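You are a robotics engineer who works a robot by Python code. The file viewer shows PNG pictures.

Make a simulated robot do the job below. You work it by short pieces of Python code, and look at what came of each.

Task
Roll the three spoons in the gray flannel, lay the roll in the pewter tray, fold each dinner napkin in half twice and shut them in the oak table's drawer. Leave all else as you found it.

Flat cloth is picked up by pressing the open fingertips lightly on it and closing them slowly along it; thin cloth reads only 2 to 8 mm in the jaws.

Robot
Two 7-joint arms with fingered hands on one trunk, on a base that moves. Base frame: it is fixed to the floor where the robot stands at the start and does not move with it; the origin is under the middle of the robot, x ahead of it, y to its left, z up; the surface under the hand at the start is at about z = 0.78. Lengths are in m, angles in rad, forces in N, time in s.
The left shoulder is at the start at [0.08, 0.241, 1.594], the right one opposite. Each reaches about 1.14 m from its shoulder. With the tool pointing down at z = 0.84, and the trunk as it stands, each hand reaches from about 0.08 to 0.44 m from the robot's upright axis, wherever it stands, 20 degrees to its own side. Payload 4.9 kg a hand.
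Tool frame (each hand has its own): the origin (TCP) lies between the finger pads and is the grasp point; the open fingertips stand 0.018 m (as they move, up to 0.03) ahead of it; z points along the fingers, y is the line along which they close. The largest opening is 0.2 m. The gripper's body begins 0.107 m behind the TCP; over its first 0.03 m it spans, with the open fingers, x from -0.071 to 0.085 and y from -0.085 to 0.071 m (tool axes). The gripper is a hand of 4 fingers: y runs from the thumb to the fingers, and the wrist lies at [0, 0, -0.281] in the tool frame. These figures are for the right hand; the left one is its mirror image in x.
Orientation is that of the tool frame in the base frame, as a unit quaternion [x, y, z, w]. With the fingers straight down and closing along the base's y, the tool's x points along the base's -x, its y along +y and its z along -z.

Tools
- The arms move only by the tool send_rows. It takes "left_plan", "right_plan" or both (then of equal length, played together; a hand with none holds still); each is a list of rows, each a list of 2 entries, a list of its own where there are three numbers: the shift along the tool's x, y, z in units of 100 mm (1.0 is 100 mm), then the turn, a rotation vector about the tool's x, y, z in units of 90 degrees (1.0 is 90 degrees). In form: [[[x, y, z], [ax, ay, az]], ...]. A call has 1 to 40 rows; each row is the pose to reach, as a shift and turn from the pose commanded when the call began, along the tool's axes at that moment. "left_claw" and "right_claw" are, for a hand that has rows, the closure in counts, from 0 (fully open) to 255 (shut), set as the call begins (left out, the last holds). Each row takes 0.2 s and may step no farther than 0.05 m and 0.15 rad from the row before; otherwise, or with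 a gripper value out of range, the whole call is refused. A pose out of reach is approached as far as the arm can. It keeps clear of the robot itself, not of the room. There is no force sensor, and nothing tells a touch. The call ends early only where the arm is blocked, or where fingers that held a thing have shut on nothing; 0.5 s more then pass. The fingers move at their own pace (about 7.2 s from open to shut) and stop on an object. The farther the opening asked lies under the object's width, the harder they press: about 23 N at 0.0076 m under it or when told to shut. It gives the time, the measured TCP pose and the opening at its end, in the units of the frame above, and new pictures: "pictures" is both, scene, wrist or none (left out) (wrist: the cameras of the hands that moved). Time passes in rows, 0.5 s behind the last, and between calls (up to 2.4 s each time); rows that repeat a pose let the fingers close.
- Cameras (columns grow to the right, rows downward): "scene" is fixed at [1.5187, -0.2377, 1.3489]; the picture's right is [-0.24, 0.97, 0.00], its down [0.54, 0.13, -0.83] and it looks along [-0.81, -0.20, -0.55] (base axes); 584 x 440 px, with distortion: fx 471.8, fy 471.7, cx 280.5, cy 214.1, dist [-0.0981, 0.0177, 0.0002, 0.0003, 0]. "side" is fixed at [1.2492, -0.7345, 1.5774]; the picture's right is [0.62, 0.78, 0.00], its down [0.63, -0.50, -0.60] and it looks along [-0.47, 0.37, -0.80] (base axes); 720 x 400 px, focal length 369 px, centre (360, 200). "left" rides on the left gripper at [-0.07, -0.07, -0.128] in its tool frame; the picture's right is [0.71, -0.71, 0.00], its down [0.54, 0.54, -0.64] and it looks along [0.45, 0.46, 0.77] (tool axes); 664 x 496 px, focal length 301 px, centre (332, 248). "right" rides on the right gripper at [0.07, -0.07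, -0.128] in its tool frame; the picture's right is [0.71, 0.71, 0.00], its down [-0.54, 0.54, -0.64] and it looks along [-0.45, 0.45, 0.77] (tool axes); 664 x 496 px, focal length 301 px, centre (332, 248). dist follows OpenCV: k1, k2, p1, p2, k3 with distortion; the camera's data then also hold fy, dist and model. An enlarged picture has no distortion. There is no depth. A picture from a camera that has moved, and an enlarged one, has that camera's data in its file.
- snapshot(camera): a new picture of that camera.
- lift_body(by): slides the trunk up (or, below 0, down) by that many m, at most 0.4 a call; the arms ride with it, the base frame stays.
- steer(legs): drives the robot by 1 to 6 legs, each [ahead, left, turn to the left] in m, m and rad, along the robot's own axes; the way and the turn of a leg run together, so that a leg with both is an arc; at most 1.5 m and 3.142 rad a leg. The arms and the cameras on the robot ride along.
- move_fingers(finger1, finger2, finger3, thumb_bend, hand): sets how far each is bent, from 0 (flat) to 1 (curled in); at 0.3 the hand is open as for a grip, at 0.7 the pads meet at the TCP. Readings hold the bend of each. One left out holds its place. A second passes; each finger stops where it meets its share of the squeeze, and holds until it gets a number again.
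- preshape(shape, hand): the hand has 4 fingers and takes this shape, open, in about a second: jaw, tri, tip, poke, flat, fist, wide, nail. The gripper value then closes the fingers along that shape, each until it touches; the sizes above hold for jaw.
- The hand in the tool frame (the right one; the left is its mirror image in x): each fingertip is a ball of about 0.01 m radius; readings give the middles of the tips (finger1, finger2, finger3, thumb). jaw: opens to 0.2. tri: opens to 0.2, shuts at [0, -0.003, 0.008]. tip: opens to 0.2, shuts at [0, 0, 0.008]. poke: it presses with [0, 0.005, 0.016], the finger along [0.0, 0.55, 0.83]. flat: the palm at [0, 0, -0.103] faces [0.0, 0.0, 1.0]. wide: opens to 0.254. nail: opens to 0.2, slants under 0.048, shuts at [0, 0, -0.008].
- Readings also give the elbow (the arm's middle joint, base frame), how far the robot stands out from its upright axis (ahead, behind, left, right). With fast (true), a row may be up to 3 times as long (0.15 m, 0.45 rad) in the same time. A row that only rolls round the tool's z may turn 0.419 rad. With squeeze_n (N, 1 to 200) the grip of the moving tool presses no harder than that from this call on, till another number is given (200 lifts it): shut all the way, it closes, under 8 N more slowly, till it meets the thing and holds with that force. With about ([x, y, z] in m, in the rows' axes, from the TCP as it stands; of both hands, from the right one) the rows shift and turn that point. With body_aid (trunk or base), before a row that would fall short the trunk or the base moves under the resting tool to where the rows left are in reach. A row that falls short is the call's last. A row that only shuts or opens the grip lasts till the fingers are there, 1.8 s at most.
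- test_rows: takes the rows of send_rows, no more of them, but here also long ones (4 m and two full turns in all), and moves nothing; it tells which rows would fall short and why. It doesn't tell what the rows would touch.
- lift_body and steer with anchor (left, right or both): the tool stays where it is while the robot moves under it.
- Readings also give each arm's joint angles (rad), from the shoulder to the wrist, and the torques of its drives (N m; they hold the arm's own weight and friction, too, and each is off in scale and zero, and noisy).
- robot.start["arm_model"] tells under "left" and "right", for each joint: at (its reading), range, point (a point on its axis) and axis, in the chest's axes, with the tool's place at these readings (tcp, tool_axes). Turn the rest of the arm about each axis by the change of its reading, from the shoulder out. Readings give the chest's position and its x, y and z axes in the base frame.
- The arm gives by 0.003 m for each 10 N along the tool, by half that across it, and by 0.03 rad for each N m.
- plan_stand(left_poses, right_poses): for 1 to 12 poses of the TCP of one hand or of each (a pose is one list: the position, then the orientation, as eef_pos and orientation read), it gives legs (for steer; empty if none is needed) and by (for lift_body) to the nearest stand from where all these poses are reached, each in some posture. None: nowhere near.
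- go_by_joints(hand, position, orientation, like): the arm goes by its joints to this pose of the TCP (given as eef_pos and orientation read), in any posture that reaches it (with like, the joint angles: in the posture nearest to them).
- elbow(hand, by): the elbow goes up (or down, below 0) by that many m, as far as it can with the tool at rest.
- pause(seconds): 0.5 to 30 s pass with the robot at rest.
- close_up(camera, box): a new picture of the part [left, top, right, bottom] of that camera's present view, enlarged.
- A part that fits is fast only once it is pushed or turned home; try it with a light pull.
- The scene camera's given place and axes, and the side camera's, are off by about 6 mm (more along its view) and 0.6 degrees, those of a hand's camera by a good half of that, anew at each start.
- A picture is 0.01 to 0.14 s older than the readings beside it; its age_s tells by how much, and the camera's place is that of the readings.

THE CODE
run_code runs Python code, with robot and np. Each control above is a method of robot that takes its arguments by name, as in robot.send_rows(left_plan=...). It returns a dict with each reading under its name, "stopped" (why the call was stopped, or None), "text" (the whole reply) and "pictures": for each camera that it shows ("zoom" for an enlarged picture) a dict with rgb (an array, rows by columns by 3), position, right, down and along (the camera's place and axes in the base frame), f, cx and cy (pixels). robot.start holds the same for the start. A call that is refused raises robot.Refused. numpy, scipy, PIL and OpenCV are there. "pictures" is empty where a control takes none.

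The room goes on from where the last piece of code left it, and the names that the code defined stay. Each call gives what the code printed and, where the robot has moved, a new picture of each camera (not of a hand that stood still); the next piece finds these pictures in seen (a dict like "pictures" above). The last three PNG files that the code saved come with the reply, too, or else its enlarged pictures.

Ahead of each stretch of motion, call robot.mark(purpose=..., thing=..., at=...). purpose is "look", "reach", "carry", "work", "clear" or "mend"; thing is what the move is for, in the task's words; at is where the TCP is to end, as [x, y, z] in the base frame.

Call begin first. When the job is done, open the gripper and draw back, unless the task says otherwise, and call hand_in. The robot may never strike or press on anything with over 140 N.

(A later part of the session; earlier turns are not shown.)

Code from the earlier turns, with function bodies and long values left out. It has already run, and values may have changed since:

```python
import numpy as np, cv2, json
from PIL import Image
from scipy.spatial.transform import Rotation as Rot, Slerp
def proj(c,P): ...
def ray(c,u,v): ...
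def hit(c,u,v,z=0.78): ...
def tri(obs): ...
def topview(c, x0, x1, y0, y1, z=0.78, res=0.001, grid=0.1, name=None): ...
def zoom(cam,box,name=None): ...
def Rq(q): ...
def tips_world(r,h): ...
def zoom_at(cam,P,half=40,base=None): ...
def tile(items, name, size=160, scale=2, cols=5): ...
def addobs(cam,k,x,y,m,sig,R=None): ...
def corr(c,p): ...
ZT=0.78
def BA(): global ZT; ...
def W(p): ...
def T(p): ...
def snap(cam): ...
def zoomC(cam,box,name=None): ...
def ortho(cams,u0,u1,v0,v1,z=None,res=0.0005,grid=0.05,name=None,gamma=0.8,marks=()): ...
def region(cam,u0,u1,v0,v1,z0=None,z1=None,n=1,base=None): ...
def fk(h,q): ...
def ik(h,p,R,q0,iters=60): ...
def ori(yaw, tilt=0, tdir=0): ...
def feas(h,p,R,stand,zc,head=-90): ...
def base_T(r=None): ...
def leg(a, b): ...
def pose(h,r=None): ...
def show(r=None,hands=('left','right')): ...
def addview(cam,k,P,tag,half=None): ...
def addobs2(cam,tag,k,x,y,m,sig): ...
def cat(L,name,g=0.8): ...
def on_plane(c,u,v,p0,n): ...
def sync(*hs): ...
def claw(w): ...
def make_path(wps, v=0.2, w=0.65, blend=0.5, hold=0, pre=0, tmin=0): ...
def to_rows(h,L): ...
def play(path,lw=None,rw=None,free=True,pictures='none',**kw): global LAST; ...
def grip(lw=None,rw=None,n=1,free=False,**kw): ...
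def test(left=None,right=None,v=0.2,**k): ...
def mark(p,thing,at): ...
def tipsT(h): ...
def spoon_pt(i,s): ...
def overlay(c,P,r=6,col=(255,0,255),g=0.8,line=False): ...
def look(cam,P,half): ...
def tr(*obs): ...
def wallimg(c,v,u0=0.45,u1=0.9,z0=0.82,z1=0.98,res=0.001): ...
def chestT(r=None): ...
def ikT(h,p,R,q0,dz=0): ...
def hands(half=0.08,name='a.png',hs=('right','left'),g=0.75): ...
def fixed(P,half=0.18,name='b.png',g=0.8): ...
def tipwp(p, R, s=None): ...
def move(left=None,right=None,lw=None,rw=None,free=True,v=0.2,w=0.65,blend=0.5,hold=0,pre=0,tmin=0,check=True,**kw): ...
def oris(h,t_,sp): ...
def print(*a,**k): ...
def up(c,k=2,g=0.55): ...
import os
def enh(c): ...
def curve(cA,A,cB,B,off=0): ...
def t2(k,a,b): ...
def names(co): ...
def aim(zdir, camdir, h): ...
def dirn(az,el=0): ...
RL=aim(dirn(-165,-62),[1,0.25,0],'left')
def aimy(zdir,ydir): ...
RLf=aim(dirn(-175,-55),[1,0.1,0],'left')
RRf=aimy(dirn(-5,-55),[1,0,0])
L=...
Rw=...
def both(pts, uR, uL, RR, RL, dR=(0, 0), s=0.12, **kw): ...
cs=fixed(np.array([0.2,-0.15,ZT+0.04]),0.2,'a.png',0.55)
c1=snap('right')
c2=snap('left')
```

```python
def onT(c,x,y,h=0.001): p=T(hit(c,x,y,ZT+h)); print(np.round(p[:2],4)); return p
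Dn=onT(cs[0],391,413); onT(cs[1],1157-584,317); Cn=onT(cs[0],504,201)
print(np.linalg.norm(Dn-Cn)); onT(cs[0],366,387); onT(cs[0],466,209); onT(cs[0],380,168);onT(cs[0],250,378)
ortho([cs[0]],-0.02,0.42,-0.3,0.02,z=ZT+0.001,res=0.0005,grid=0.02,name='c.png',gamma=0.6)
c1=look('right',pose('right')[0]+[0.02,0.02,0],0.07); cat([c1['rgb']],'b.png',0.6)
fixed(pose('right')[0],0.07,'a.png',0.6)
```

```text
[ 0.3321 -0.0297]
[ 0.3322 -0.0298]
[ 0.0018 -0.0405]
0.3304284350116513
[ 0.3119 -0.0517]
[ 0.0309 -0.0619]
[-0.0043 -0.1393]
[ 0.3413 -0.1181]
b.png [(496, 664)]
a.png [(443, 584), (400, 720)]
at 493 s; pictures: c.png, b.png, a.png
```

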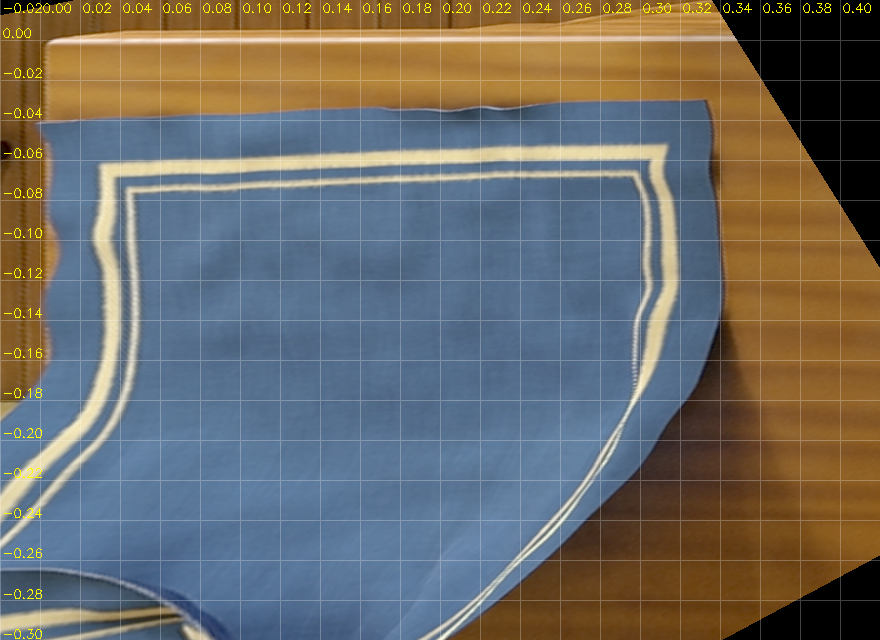

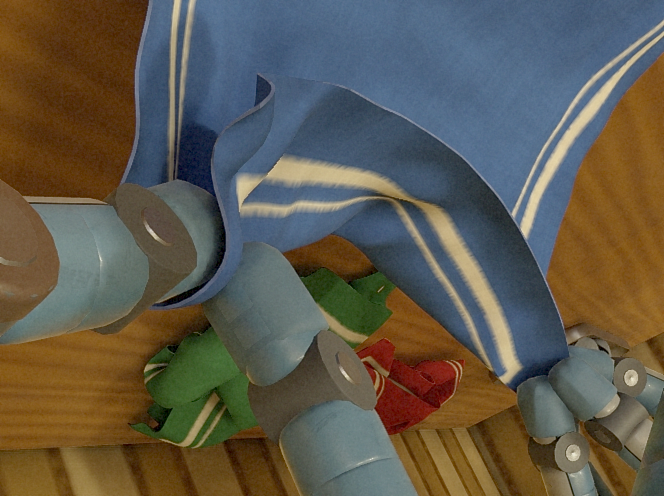

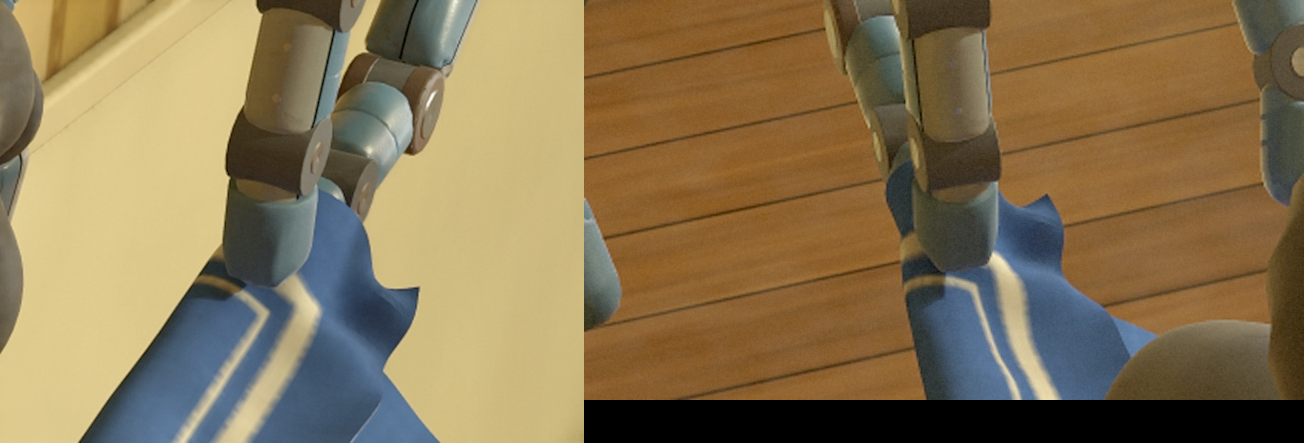

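```python
mark('work','fold the blue dinner napkin in half',[0.326,-0.044,ZT+0.03])
L=[tipwp([0.330,-0.17,ZT+0.135],RLf,0.1),tipwp([0.326,-0.085,ZT+0.095],RLf,0.1),tipwp([0.323,-0.040,ZT+0.045],RLf,0.07)]
Rw=[tipwp([0.043,-0.19,ZT+0.118],RRf,0.1),tipwp([0.035,-0.115,ZT+0.085],RRf,0.1),tipwp([0.031,-0.075,ZT+0.043],RRf,0.07)]
move(left=L,right=Rw,blend=0.6)
cs=fixed(np.array([0.18,-0.11,ZT+0.02]),0.16,'a.png',0.55)
c1=snap('right'); c2=snap('left'); cat([c1['rgb'],c2['rgb']],'b.png',0.55)
```

```text
rows 17 err mm/deg {'left': ([-0.4, -0.6, -0.1], np.float64(0.2)), 'right': ([1.3, 0.2, -0.0], np.float64(0.4))} w {'left': 0.0, 'right': 0.0822}
a.png [(443, 584), (400, 720)]
b.png [(496, 664), (496, 664)]
at 497 s; pictures: scene, right, left, side, a.png, b.png
```

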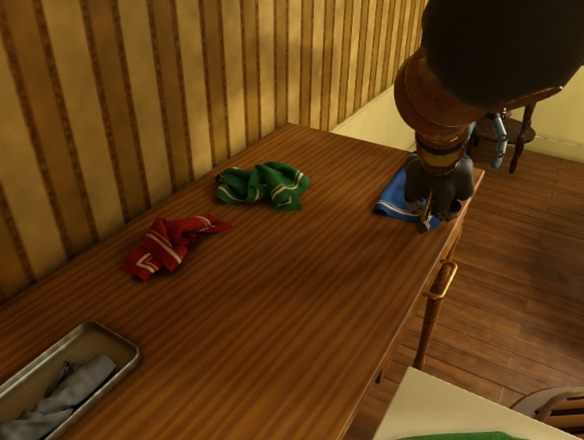

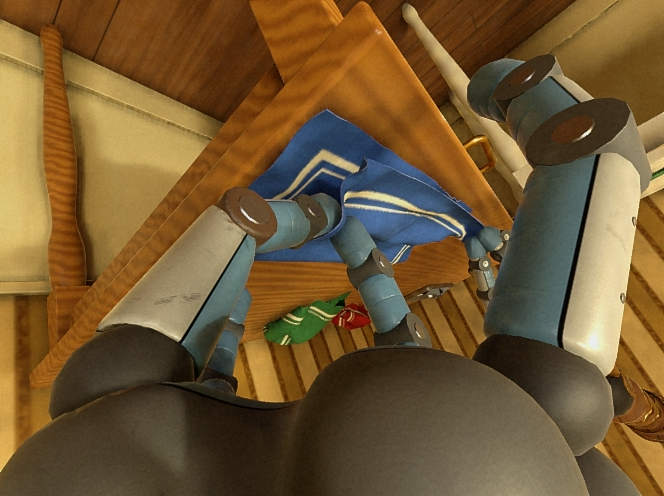

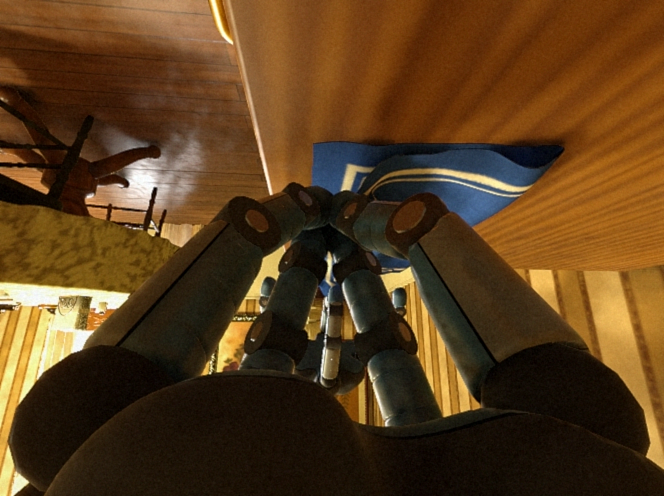

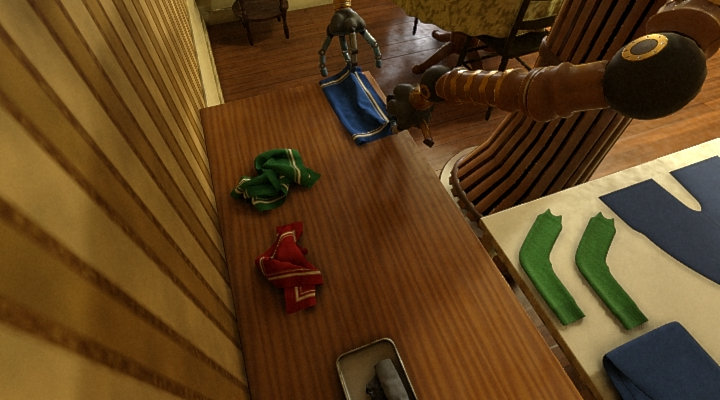

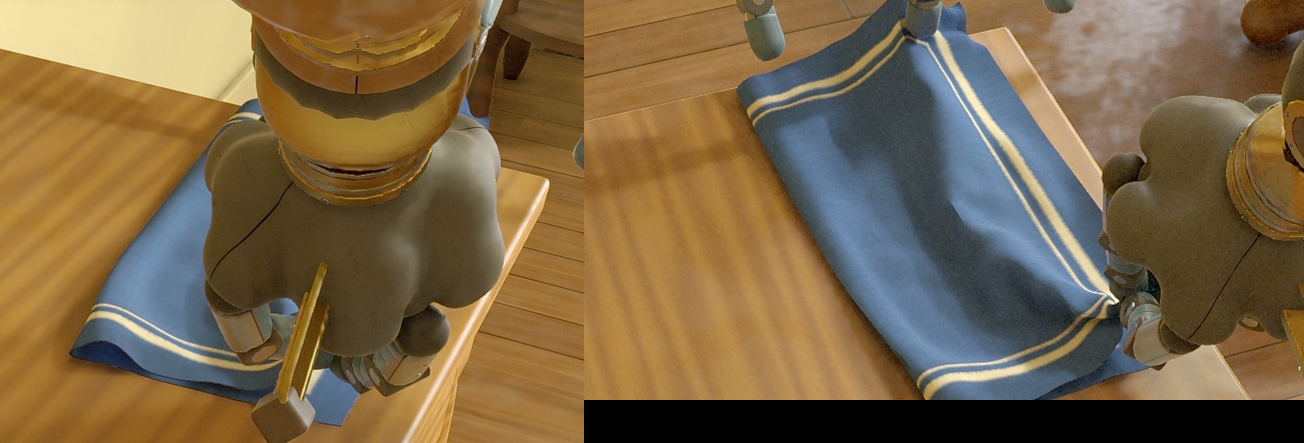

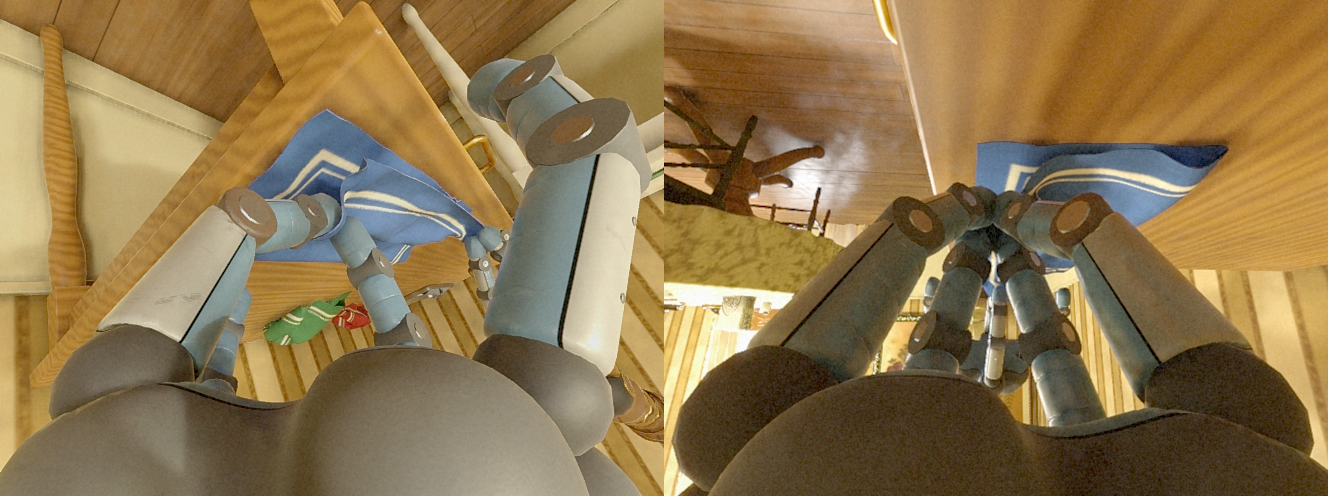

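```python
onT(c2,313,143); onT(c2,344,163); onT(c1,328,109); onT(c1,322,149); onT(c2,564,147); onT(cs[1],737-584,88)
print('held L right'); tr((c1,345,192),(cs[1],940-584,32))
print('held L left'); tr((c1,462,240),(cs[1],1117-584,300))
print('tip A'); tr((c1,364,158),(cs[1],961-584,2))
```

```text
[ 0.3324 -0.0294]
[ 0.3135 -0.0494]
[ 0.0098 -0.0392]
[ 0.0296 -0.0602]
[ 0.3435 -0.1703]
[ 0.0042 -0.1896]
held L right
[ 0.0339 -0.0599  0.031 ] err 0.2
held L left
[ 0.3115 -0.0566  0.0349] err 2.4
tip A
[ 0.013  -0.0363  0.0344] err 1.2
at 497 s; pictures: none, as the robot has not moved
```

```python
move(left=[tipwp([0.325,-0.035,ZT+0.0205],RLf,0.04)],right=[tipwp([0.029,-0.076,ZT+0.021],RRf,0.04)])
mark('clear','blue dinner napkin',[0.37,-0.03,ZT+0.10])
LAST=robot.move_fingers(hand='right',finger2=0.64,thumb_bend=0.655); sync('right')
move(left=[tipwp([0.327,-0.035,ZT+0.0235],RLf,0.01)],lw=0.018,tmin=0.6,blend=0.2)
move(left=[tipwp([0.349,-0.033,ZT+0.037],RLf,0.04),tipwp([0.375,-0.03,ZT+0.10],RLf,0.1)],right=[tipwp([0.003,-0.076,ZT+0.035],RRf,0.04),tipwp([-0.01,-0.07,ZT+0.10],RRf,0.1)],lw=0.04)
cs=fixed(np.array([0.18,-0.11,ZT+0.02]),0.16,'a.png',0.55)
c1=snap('right'); c2=snap('left'); cat([c1['rgb'],c2['rgb']],'b.png',0.55)
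ortho([cs[1]],-0.02,0.40,-0.24,0.02,z=ZT+0.003,res=0.0005,grid=0.02,name='c.png',gamma=0.6)
```

```text
rows 6 err mm/deg {'left': ([-0.1, -0.2, -0.4], np.float64(0.2)), 'right': ([-0.3, 0.3, -0.6], np.float64(0.4))} w {'left': 0.0, 'right': 0.0822}
rows 4 err mm/deg {'left': ([0.5, 0.4, 0.2], np.float64(0.3))} w {'left': 0.0183}
rows 10 err mm/deg {'left': ([-0.4, -0.2, -0.0], np.float64(0.2)), 'right': ([0.3, 0.3, -0.8], np.float64(0.3))} w {'left': 0.0394, 'right': 0.0846}
a.png [(443, 584), (400, 720)]
b.png [(496, 664), (496, 664)]
at 504 s; pictures: scene, right, left, side, a.png, b.png, c.png
```

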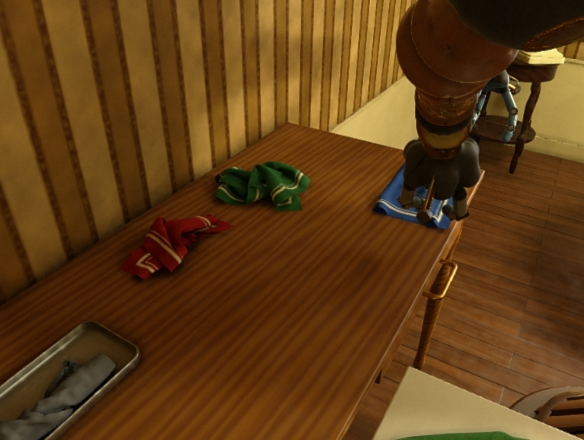

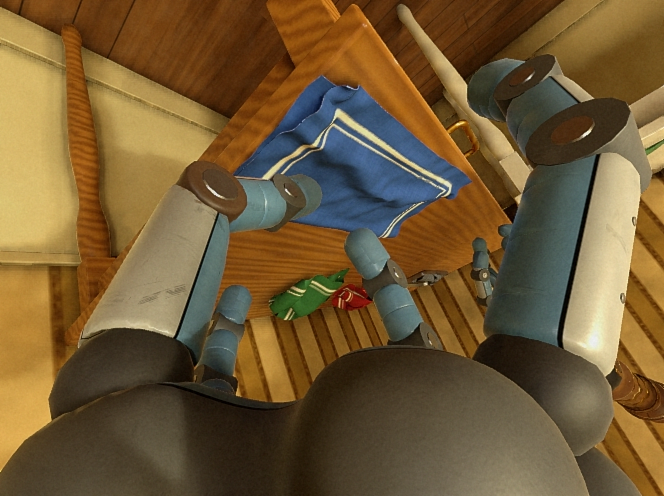

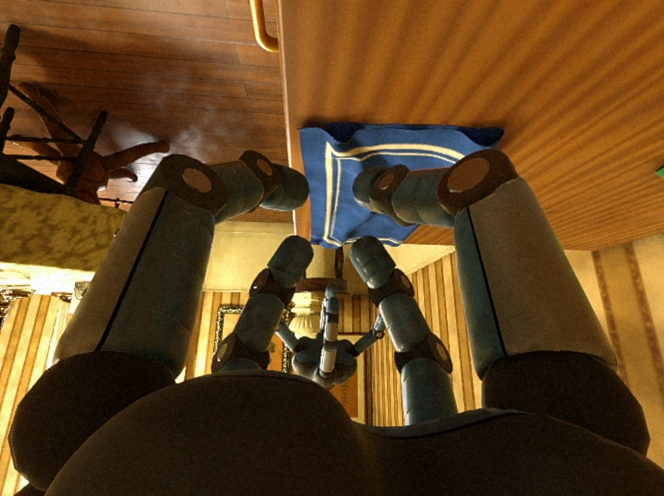

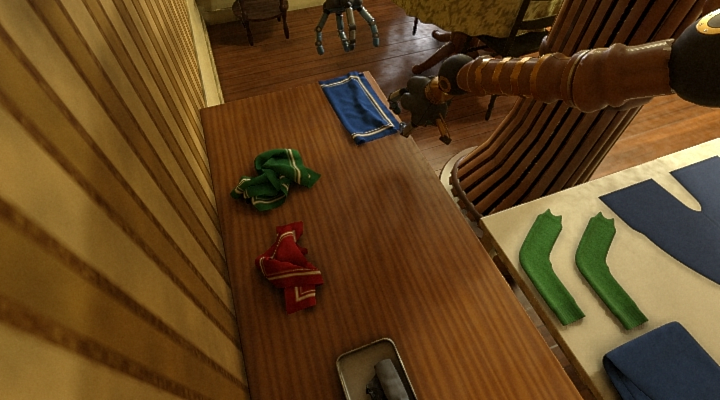

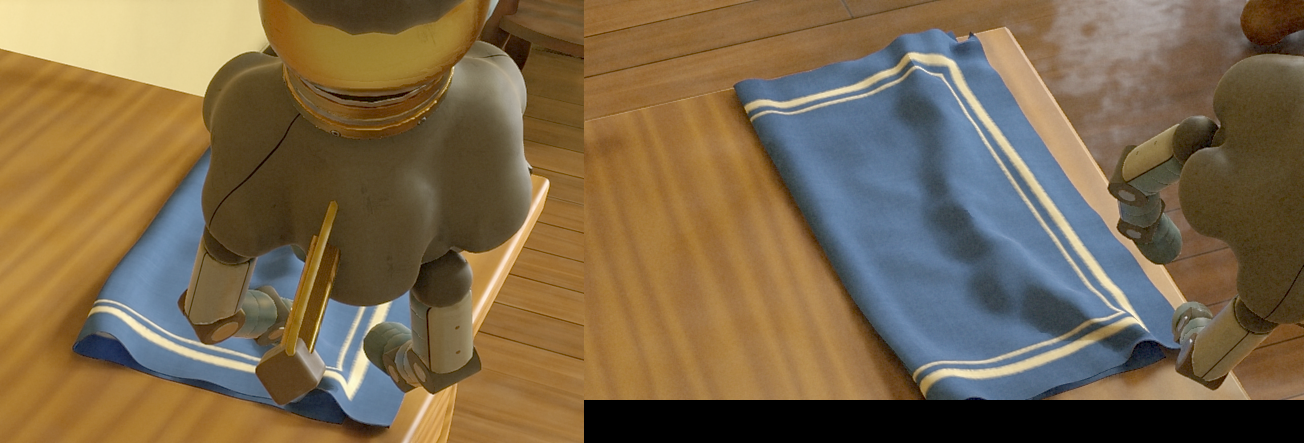

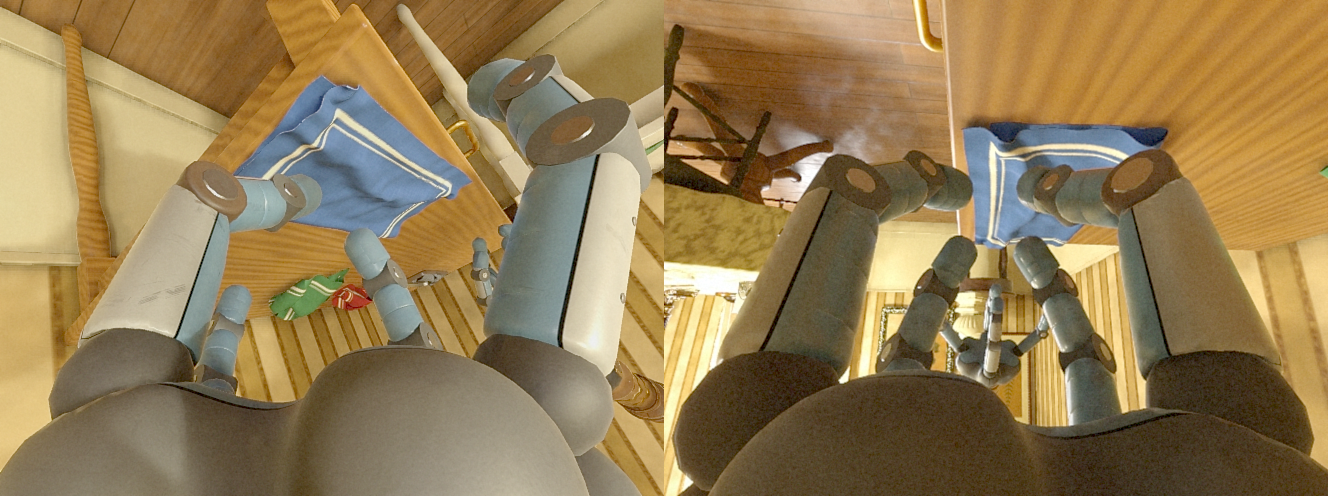

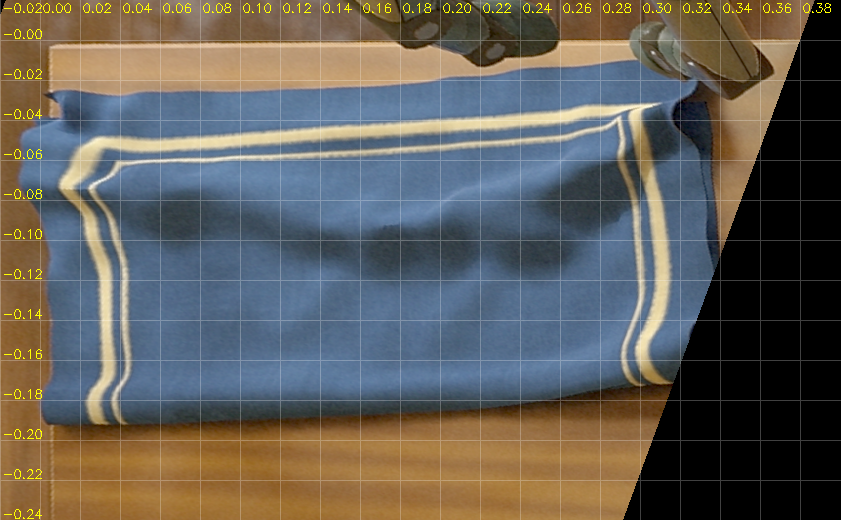

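```python
def presspinch(h,inner,out_az,R,w=0.07,sq=20,z=0.017,other=None):
    # two adjacent tips stay on the line through 'inner' while the hand closes; out_az: direction from them to the hand's centre
    o=dirn(out_az); hs=(w/2+0.01)/2**.5; p1=np.r_[inner,ZT+z]+o*0.008
    kw={h:[(p1,R,(hs-0.008)/(w/0.028))]}; kw['lw' if h=='left' else 'rw']=0.0
    return move(free=False,squeeze_n=sq,blend=0.3,hold=2,**kw)
def over(inner,out_az,w,z): return np.r_[inner,ZT+z]+dirn(out_az)*(w/2+0.01)/2**.5
RL2=ori(-133); RR2=ori(47); iN=np.array([0.1705,-0.048]); iF=np.array([0.1755,-0.168])
mark('reach','blue dinner napkin (second fold)',over(iN,92,0.07,0.017))
move(left=[([0.27,-0.02,ZT+0.11],ori(-170,15,180),0.15),(over(iN,92,0.07,0.06),RL2,0.12)],right=[([-0.01,-0.17,ZT+0.13],ori(20,18,0),0.15),([0.02,-0.27,ZT+0.12],RR2,0.12)],lw=0.07,rw=0.07)
c2=look('left',np.array([0.17,-0.06,ZT]),0.14); 
ortho([c2],0.05,0.30,-0.16,0.03,z=ZT+0.002,res=0.0004,grid=0.02,name='c.png',gamma=0.6,marks=[iN+[0.032,0.001],iN-[0.032,0.001]])
cs=fixed(np.array([0.17,-0.11,ZT+0.02]),0.17,'a.png',0.55); show()
```

```text
rows 15 err mm/deg {'left': ([-0.6, 0.2, 0.1], np.float64(0.4)), 'right': ([-0.7, -0.5, 0.5], np.float64(0.1))} w {'left': 0.0698, 'right': 0.0704}
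a.png [(443, 584), (400, 720)]
t 507.6 stopped None base [ 0.366  0.522 -1.567] chest z 1.4232
left [ 0.1688 -0.016   0.8393] y [-0.68 -0.73 -0.  ] z [ 0.01 -0.   -1.  ] w 0.0698 jaw q [-0.01  1.17 -1.79  1.45  1.18 -1.32  0.8 ] elb [0.56 0.04 1.24]
right [ 0.0193 -0.2705  0.8997] y [ 0.68  0.73 -0.  ] z [-0.  0. -1.] w 0.0704 jaw q [ 0.7   1.48 -2.02  1.22  1.63 -1.12 -1.86] elb [-0.13  0.08  1.36]
at 508 s; pictures: scene, right, left, side, c.png, a.png
```

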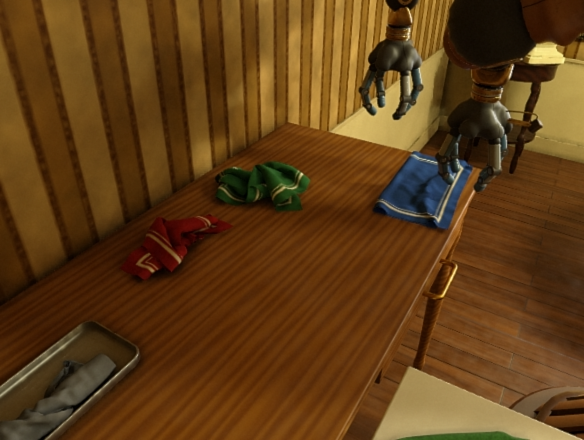

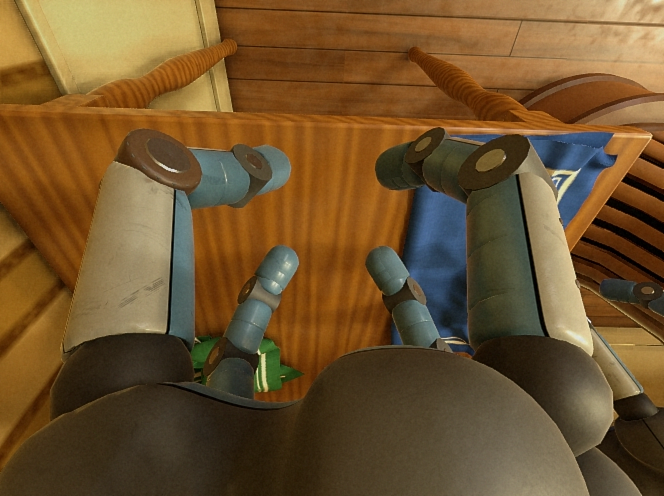

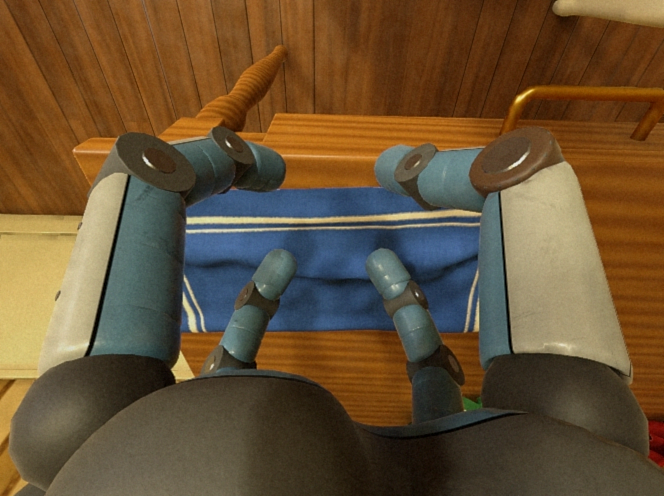

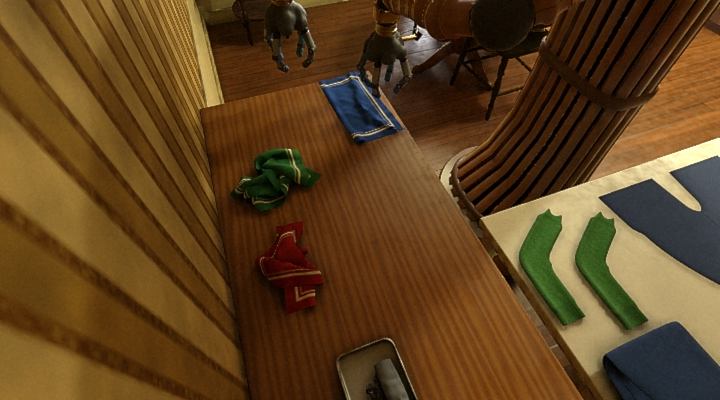

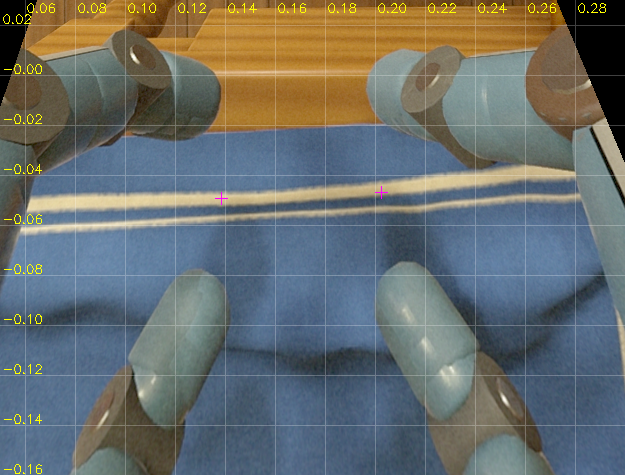

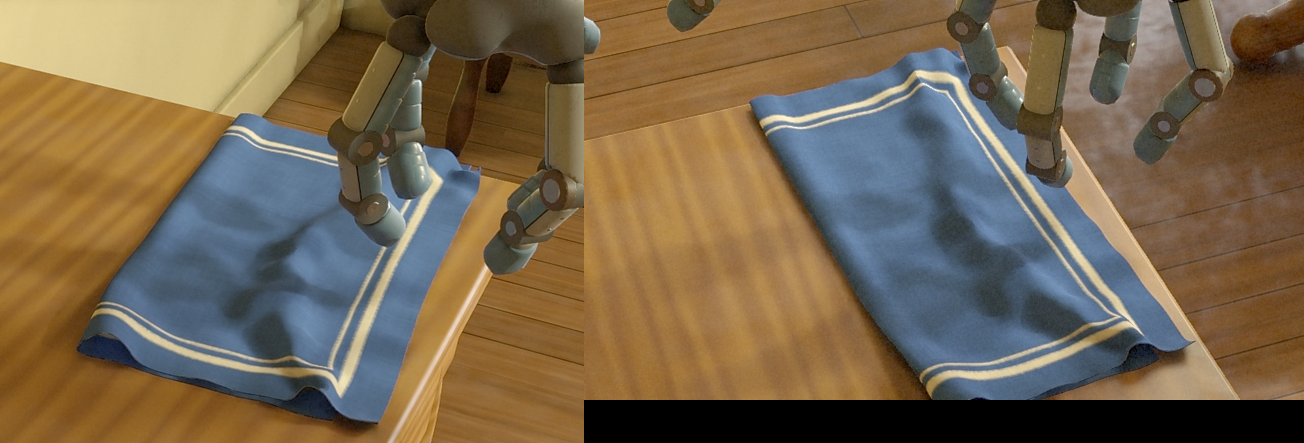

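```python
move(left=[(over(iN,92,0.07,0.028),RL2,0.08),(over(iN,92,0.07,0.018),RL2,0.03)],free=False)
presspinch('left',iN,92,RL2,z=0.018)
mark('work','fold the blue dinner napkin in half again',np.r_[iN,ZT+0.05])
move(left=[tipwp(np.r_[iN+[0,0.002],ZT+0.04],ori(-133,8,-88),0.05)])
c2=look('left',pose('left')[0]-[0,0,0.02],0.1); c1=look('right',np.array([0.15,-0.12,ZT+0.01]),0.15); cat([c1['rgb'],c2['rgb']],'b.png',0.55)
cs=fixed(np.array([0.17,-0.09,ZT+0.02]),0.13,'a.png',0.55)
```

```text
rows 7 err mm/deg {'left': ([0.2, -0.7, 2.3], np.float64(0.6))} w {'left': 0.0701}
rows 16 err mm/deg {'left': ([-0.7, 1.4, 4.9], np.float64(0.5))} w {'left': 0.0174}
rows 6 err mm/deg {'left': ([0.2, 0.1, -0.9], np.float64(0.4))} w {'left': 0.0174}
b.png [(496, 664), (496, 664)]
a.png [(443, 584), (400, 720)]
at 517 s; pictures: scene, left, side, b.png, a.png
```

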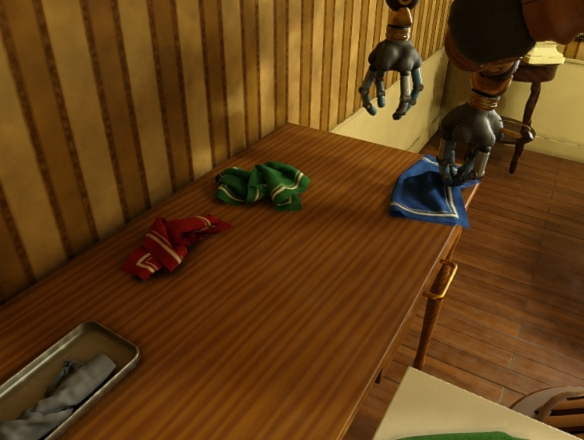

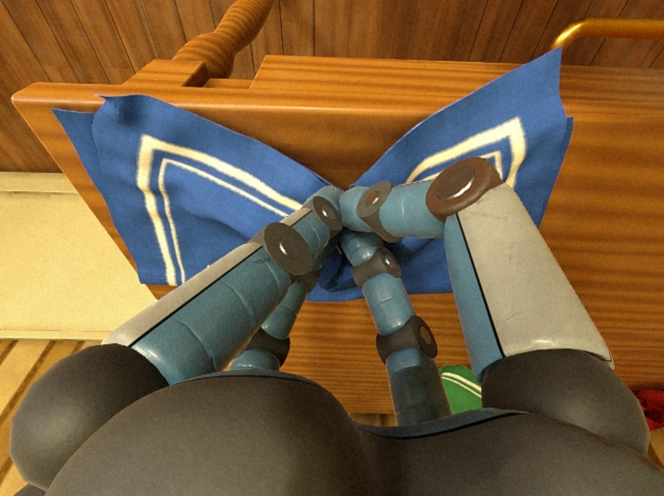

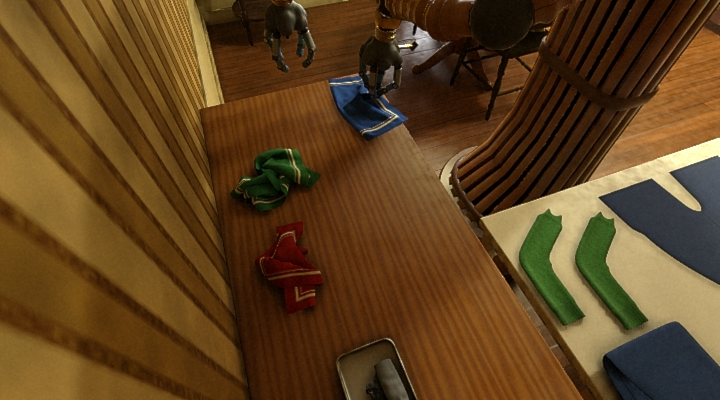

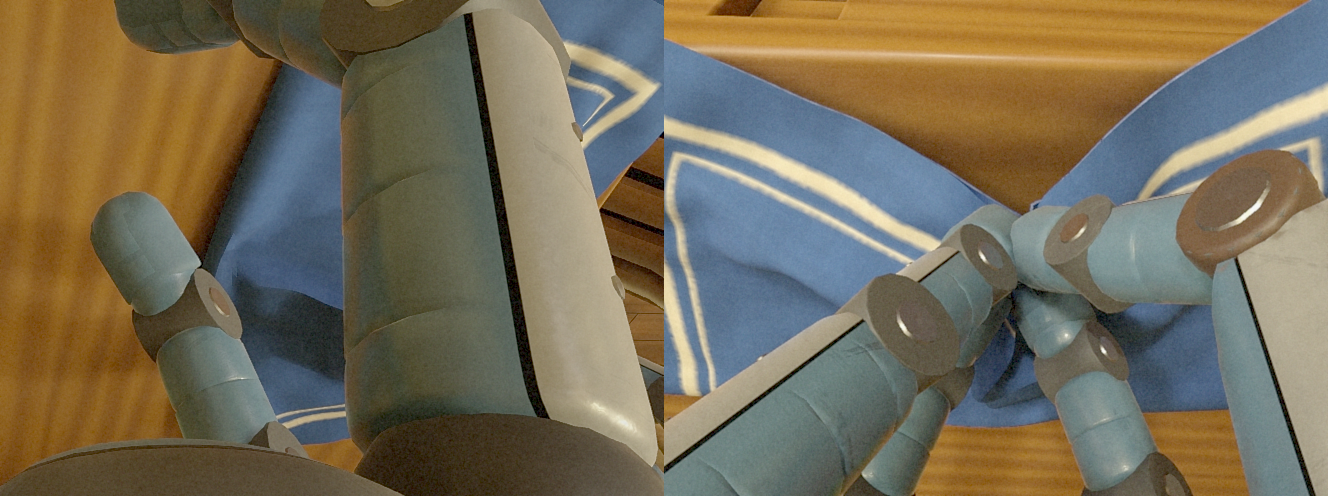

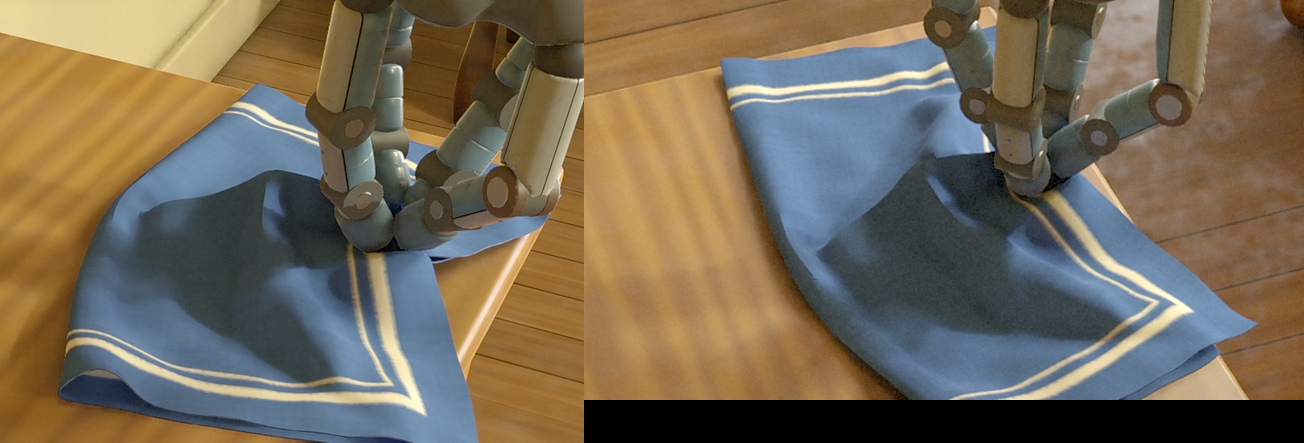

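```python
print(LAST['left_bend'],LAST['left_fingertips'])
e1=tr((cs[0],256,84),(cs[1],722-584,59)); 
c3=look('side',np.array([0.19,-0.12,ZT+0.01]),0.24); c4=look('scene',np.array([0.19,-0.10,ZT+0.01]),0.16)
ims=[]
for c in (c3,c4):
    ortho([c],-0.02,0.38,-0.23,0.04,z=ZT+0.003,res=0.0006,grid=0.02,name='t.png',gamma=0.55); ims.append(np.array(Image.open('t.png')))
os.remove('t.png'); Image.fromarray(np.hstack(ims)).save('c.png')
tr((cs[0],272,171),(cs[1],925-584,157)); tr((cs[0],140,213),(cs[1],820-584,250))
```

```text
[0.68, 0.72, 0.68, 0.64] [[-0.0054, -0.0056, 0.0112], [-0.0011, 0.0064, 0.005], [0.0131, -0.0048, 0.0106], [-0.0006, -0.0175, 0.0015]]
[ 0.0072 -0.1552  0.0081] err 0.4
[ 0.1703 -0.1014  0.0468] err 2.1
[ 0.1742 -0.1574  0.0099] err 1.7
at 517 s; pictures: c.png
```

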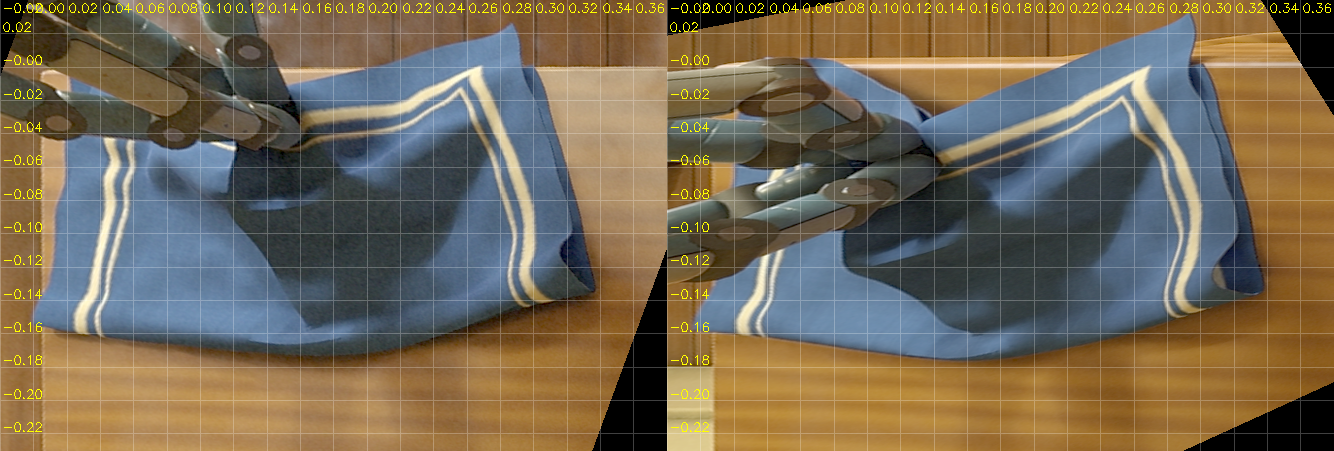

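```python
iF=np.array([0.173,-0.157]); RR2=ori(48); RL3=ori(-133,30,-88)
mark('reach','blue dinner napkin (second fold)',over(iF,-87,0.066,0.017))
pl=np.r_[iN+[0,0.002],ZT+0.034]
move(left=[tipwp(pl,RL3),tipwp(pl,RL3),tipwp(pl,RL3)],right=[(over(iF,-87,0.066,0.075)+[-0.02,-0.015,0],RR2,0.14),(over(iF,-87,0.066,0.03),RR2,0.08),(over(iF,-87,0.066,0.018),RR2,0.03)],rw=0.066,free=False)
print(tipsT('right')-[0,0,ZT])
presspinch('right',iF+[0,-0.005],-87,RR2,w=0.066,z=0.018)
mark('work','fold the blue dinner napkin in half again',np.r_[iF,ZT+0.08])
move(left=[tipwp(pl+[0,0,0.035],ori(-133,24,-88),0.05)],right=[tipwp(np.r_[iF+[0,-0.011],ZT+0.069],ori(48,5,92),0.06)])
print(LAST['right_bend'],LAST['right_fingertips'])
c2=look('left',pose('left')[0]-[0,0,0.02],0.13); c1=look('right',pose('right')[0]-[0,0,0.02],0.13); cat([c1['rgb'],c2['rgb']],'b.png',0.55)
cs=fixed(np.array([0.17,-0.10,ZT+0.04]),0.14,'a.png',0.55)
```

```text
rows 14 err mm/deg {'left': ([0.5, 0.1, 0.5], np.float64(0.2)), 'right': ([-0.2, -0.2, 2.4], np.float64(0.3))} w {'left': 0.0174, 'right': 0.0648}
[[ 0.14311331 -0.15906835  0.0130513 ]
 [ 0.2024564  -0.15652106  0.01288083]
 [ 0.20558906 -0.21625864  0.01166522]
 [ 0.14600368 -0.21818075  0.01203681]]
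rows 13 err mm/deg {'right': ([0.4, -3.5, 6.6], np.float64(0.5))} w {'right': 0.0}
rows 8 err mm/deg {'left': ([0.5, -0.5, 0.4], np.float64(0.4)), 'right': ([-0.5, 0.2, 0.5], np.float64(0.3))} w {'left': 0.0174, 'right': 0.0}
[0.67, 0.67, 0.66, 0.7] [[0.0109, -0.0003, 0.0118], [-0.0016, 0.0131, 0.0127], [-0.0091, 0.0015, 0.0131], [0.0003, -0.0082, 0.0117]]
b.png [(496, 664), (496, 664)]
a.png [(443, 584), (400, 720)]
at 529 s; pictures: scene, right, left, side, b.png, a.png
```

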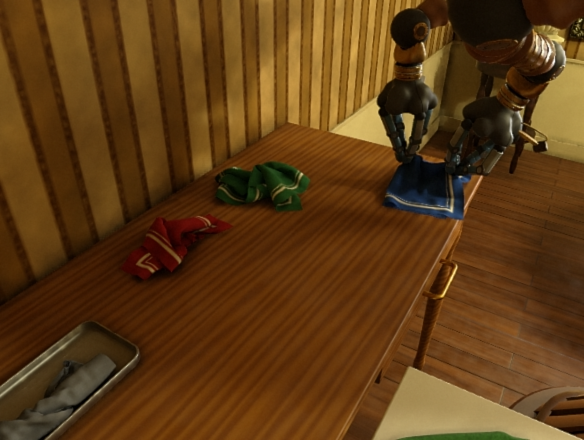

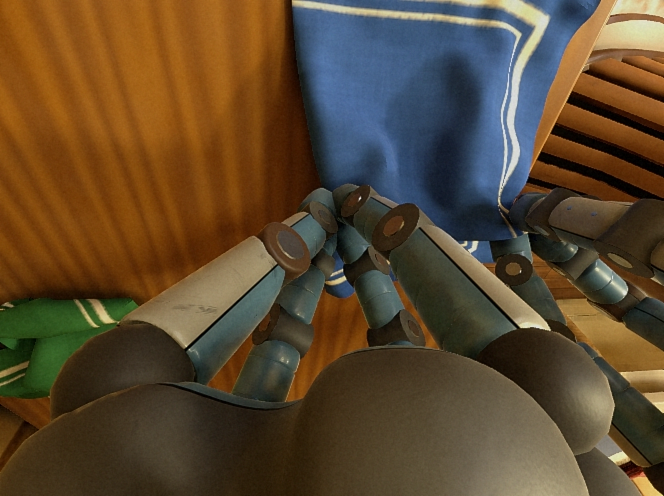

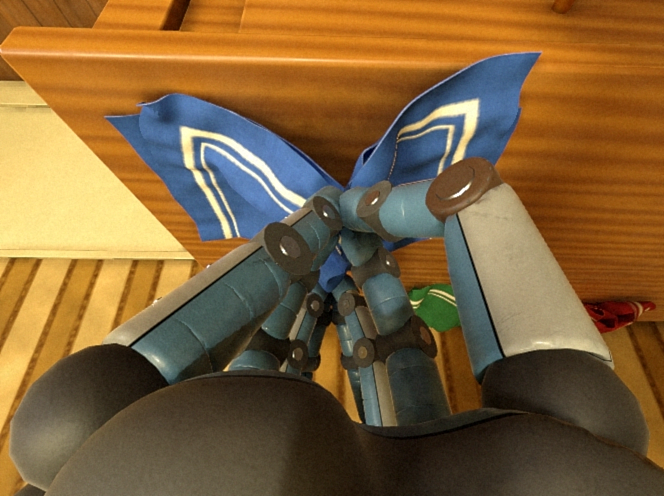

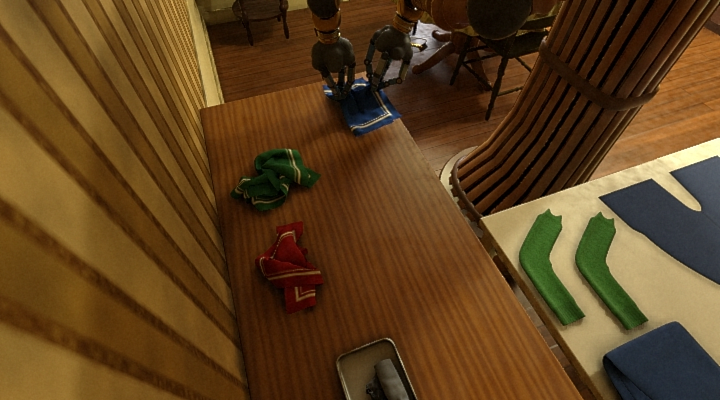

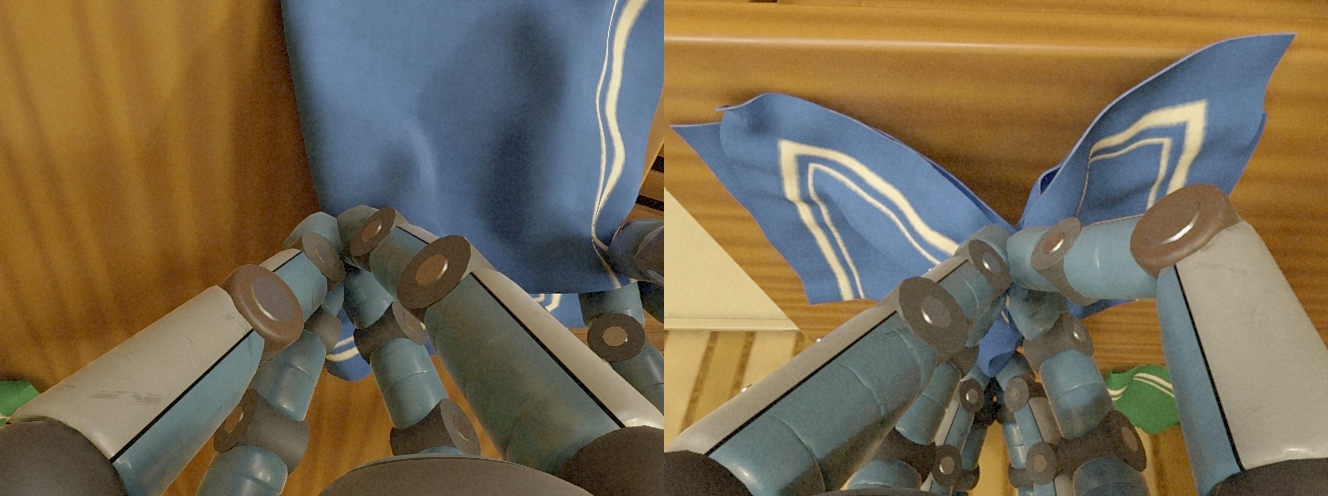

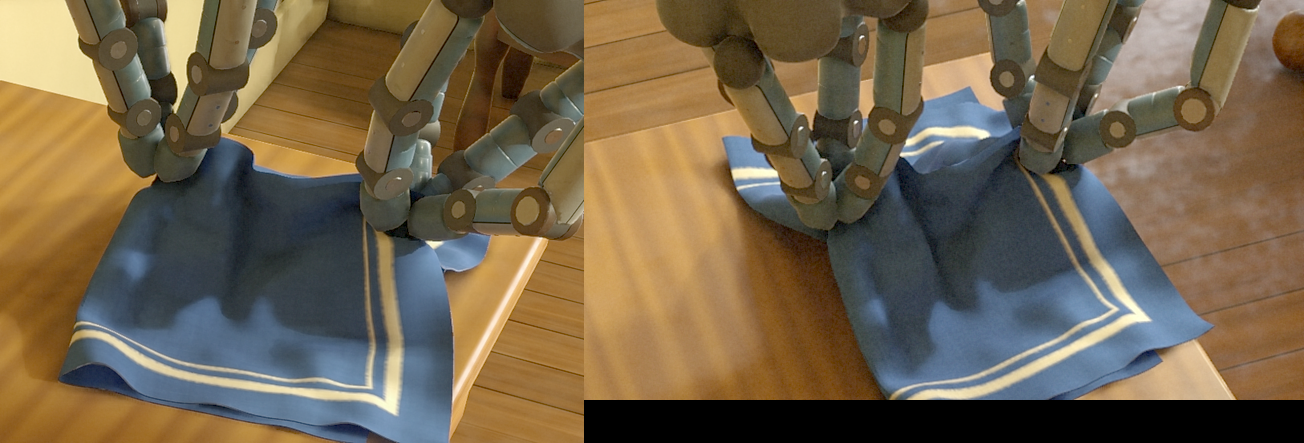

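```python
def pair(c,ang,dist,sp,lean=0,camL=0,camR=90):
    # c: middle of the pinch points; ang: direction right->left hand (deg); sp: splay; lean: fingers toward ang-90
    Rz=Rot.from_euler('z',ang,degrees=True).as_matrix(); Rx=Rot.from_euler('x',-lean,degrees=True).as_matrix(); out=[]
    for h,sg,cam,s_ in (('left',1,camL,sp[0]),('right',-1,camR,sp[1])):
        R0=aim([0,0,-1],dirn(cam),h); R=Rz@Rx@Rot.from_euler('y',sg*s_,degrees=True).as_matrix()@R0
        out.append(tipwp(np.array(c,float)+Rz@[sg*dist/2,0,0],R))
    return out
def movepair(specs,s=0.12,test_only=False,**kw):
    P_=[pair(*x) for x in specs]; L=[p[0]+(s,) for p in P_]; R=[p[1]+(s,) for p in P_]
    return test(left=L,right=R) if test_only else move(left=L,right=R,**kw)
a,b=pair([0.172,-0.107,ZT+0.069],92,0.122,(24,5))
print(a[0]-pose('left')[0],Rot.from_matrix(a[1]@pose('left')[1].T).magnitude(),b[0]-pose('right')[0],Rot.from_matrix(b[1]@pose('right')[1].T).magnitude())
mark('work','fold the blue dinner napkin in half again',[0.225,-0.22,ZT+0.19])
movepair([([0.175,-0.12,ZT+0.185],88,0.126,(20,10)),([0.20,-0.17,ZT+0.195],45,0.126,(17,15)),([0.222,-0.22,ZT+0.185],0,0.126,(16,16))],blend=0.8,w=0.55)
show()
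c2=snap('left'); c1=snap('right'); cat([c1['rgb'],c2['rgb']],'b.png',0.55)
cs=fixed(np.array([0.22,-0.22,ZT+0.10]),0.14,'a.png',0.55)
```

```text
[-0.00113717  0.00048409 -0.00040019] 0.007079485962500402 [ 0.00165881 -0.00019475 -0.00053899] 0.0169322968594146
rows 23 err mm/deg {'left': ([-0.2, -0.2, -0.3], np.float64(0.4)), 'right': ([0.6, 0.8, -0.7], np.float64(0.3))} w {'left': 0.0174, 'right': 0.0}
t 533.7 stopped None base [ 0.366  0.522 -1.567] chest z 1.4213
left [ 0.287  -0.2202  0.9716] y [-0.68  0.7   0.19] z [-0.27  0.   -0.96] w 0.0174 jaw q [ 0.29  1.44 -1.8   1.35  1.63 -1.07 -1.32] elb [0.7  0.01 1.35]
right [ 0.1573 -0.2192  0.9712] y [ 0.68 -0.71  0.2 ] z [ 0.28 -0.   -0.96] w 0.0 jaw q [ 0.75  1.6  -2.    1.53  1.85 -0.96 -0.14] elb [-0.15  0.09  1.42]
b.png [(496, 664), (496, 664)]
a.png [(443, 584), (400, 720)]
at 534 s; pictures: scene, right, left, side, b.png, a.png
```

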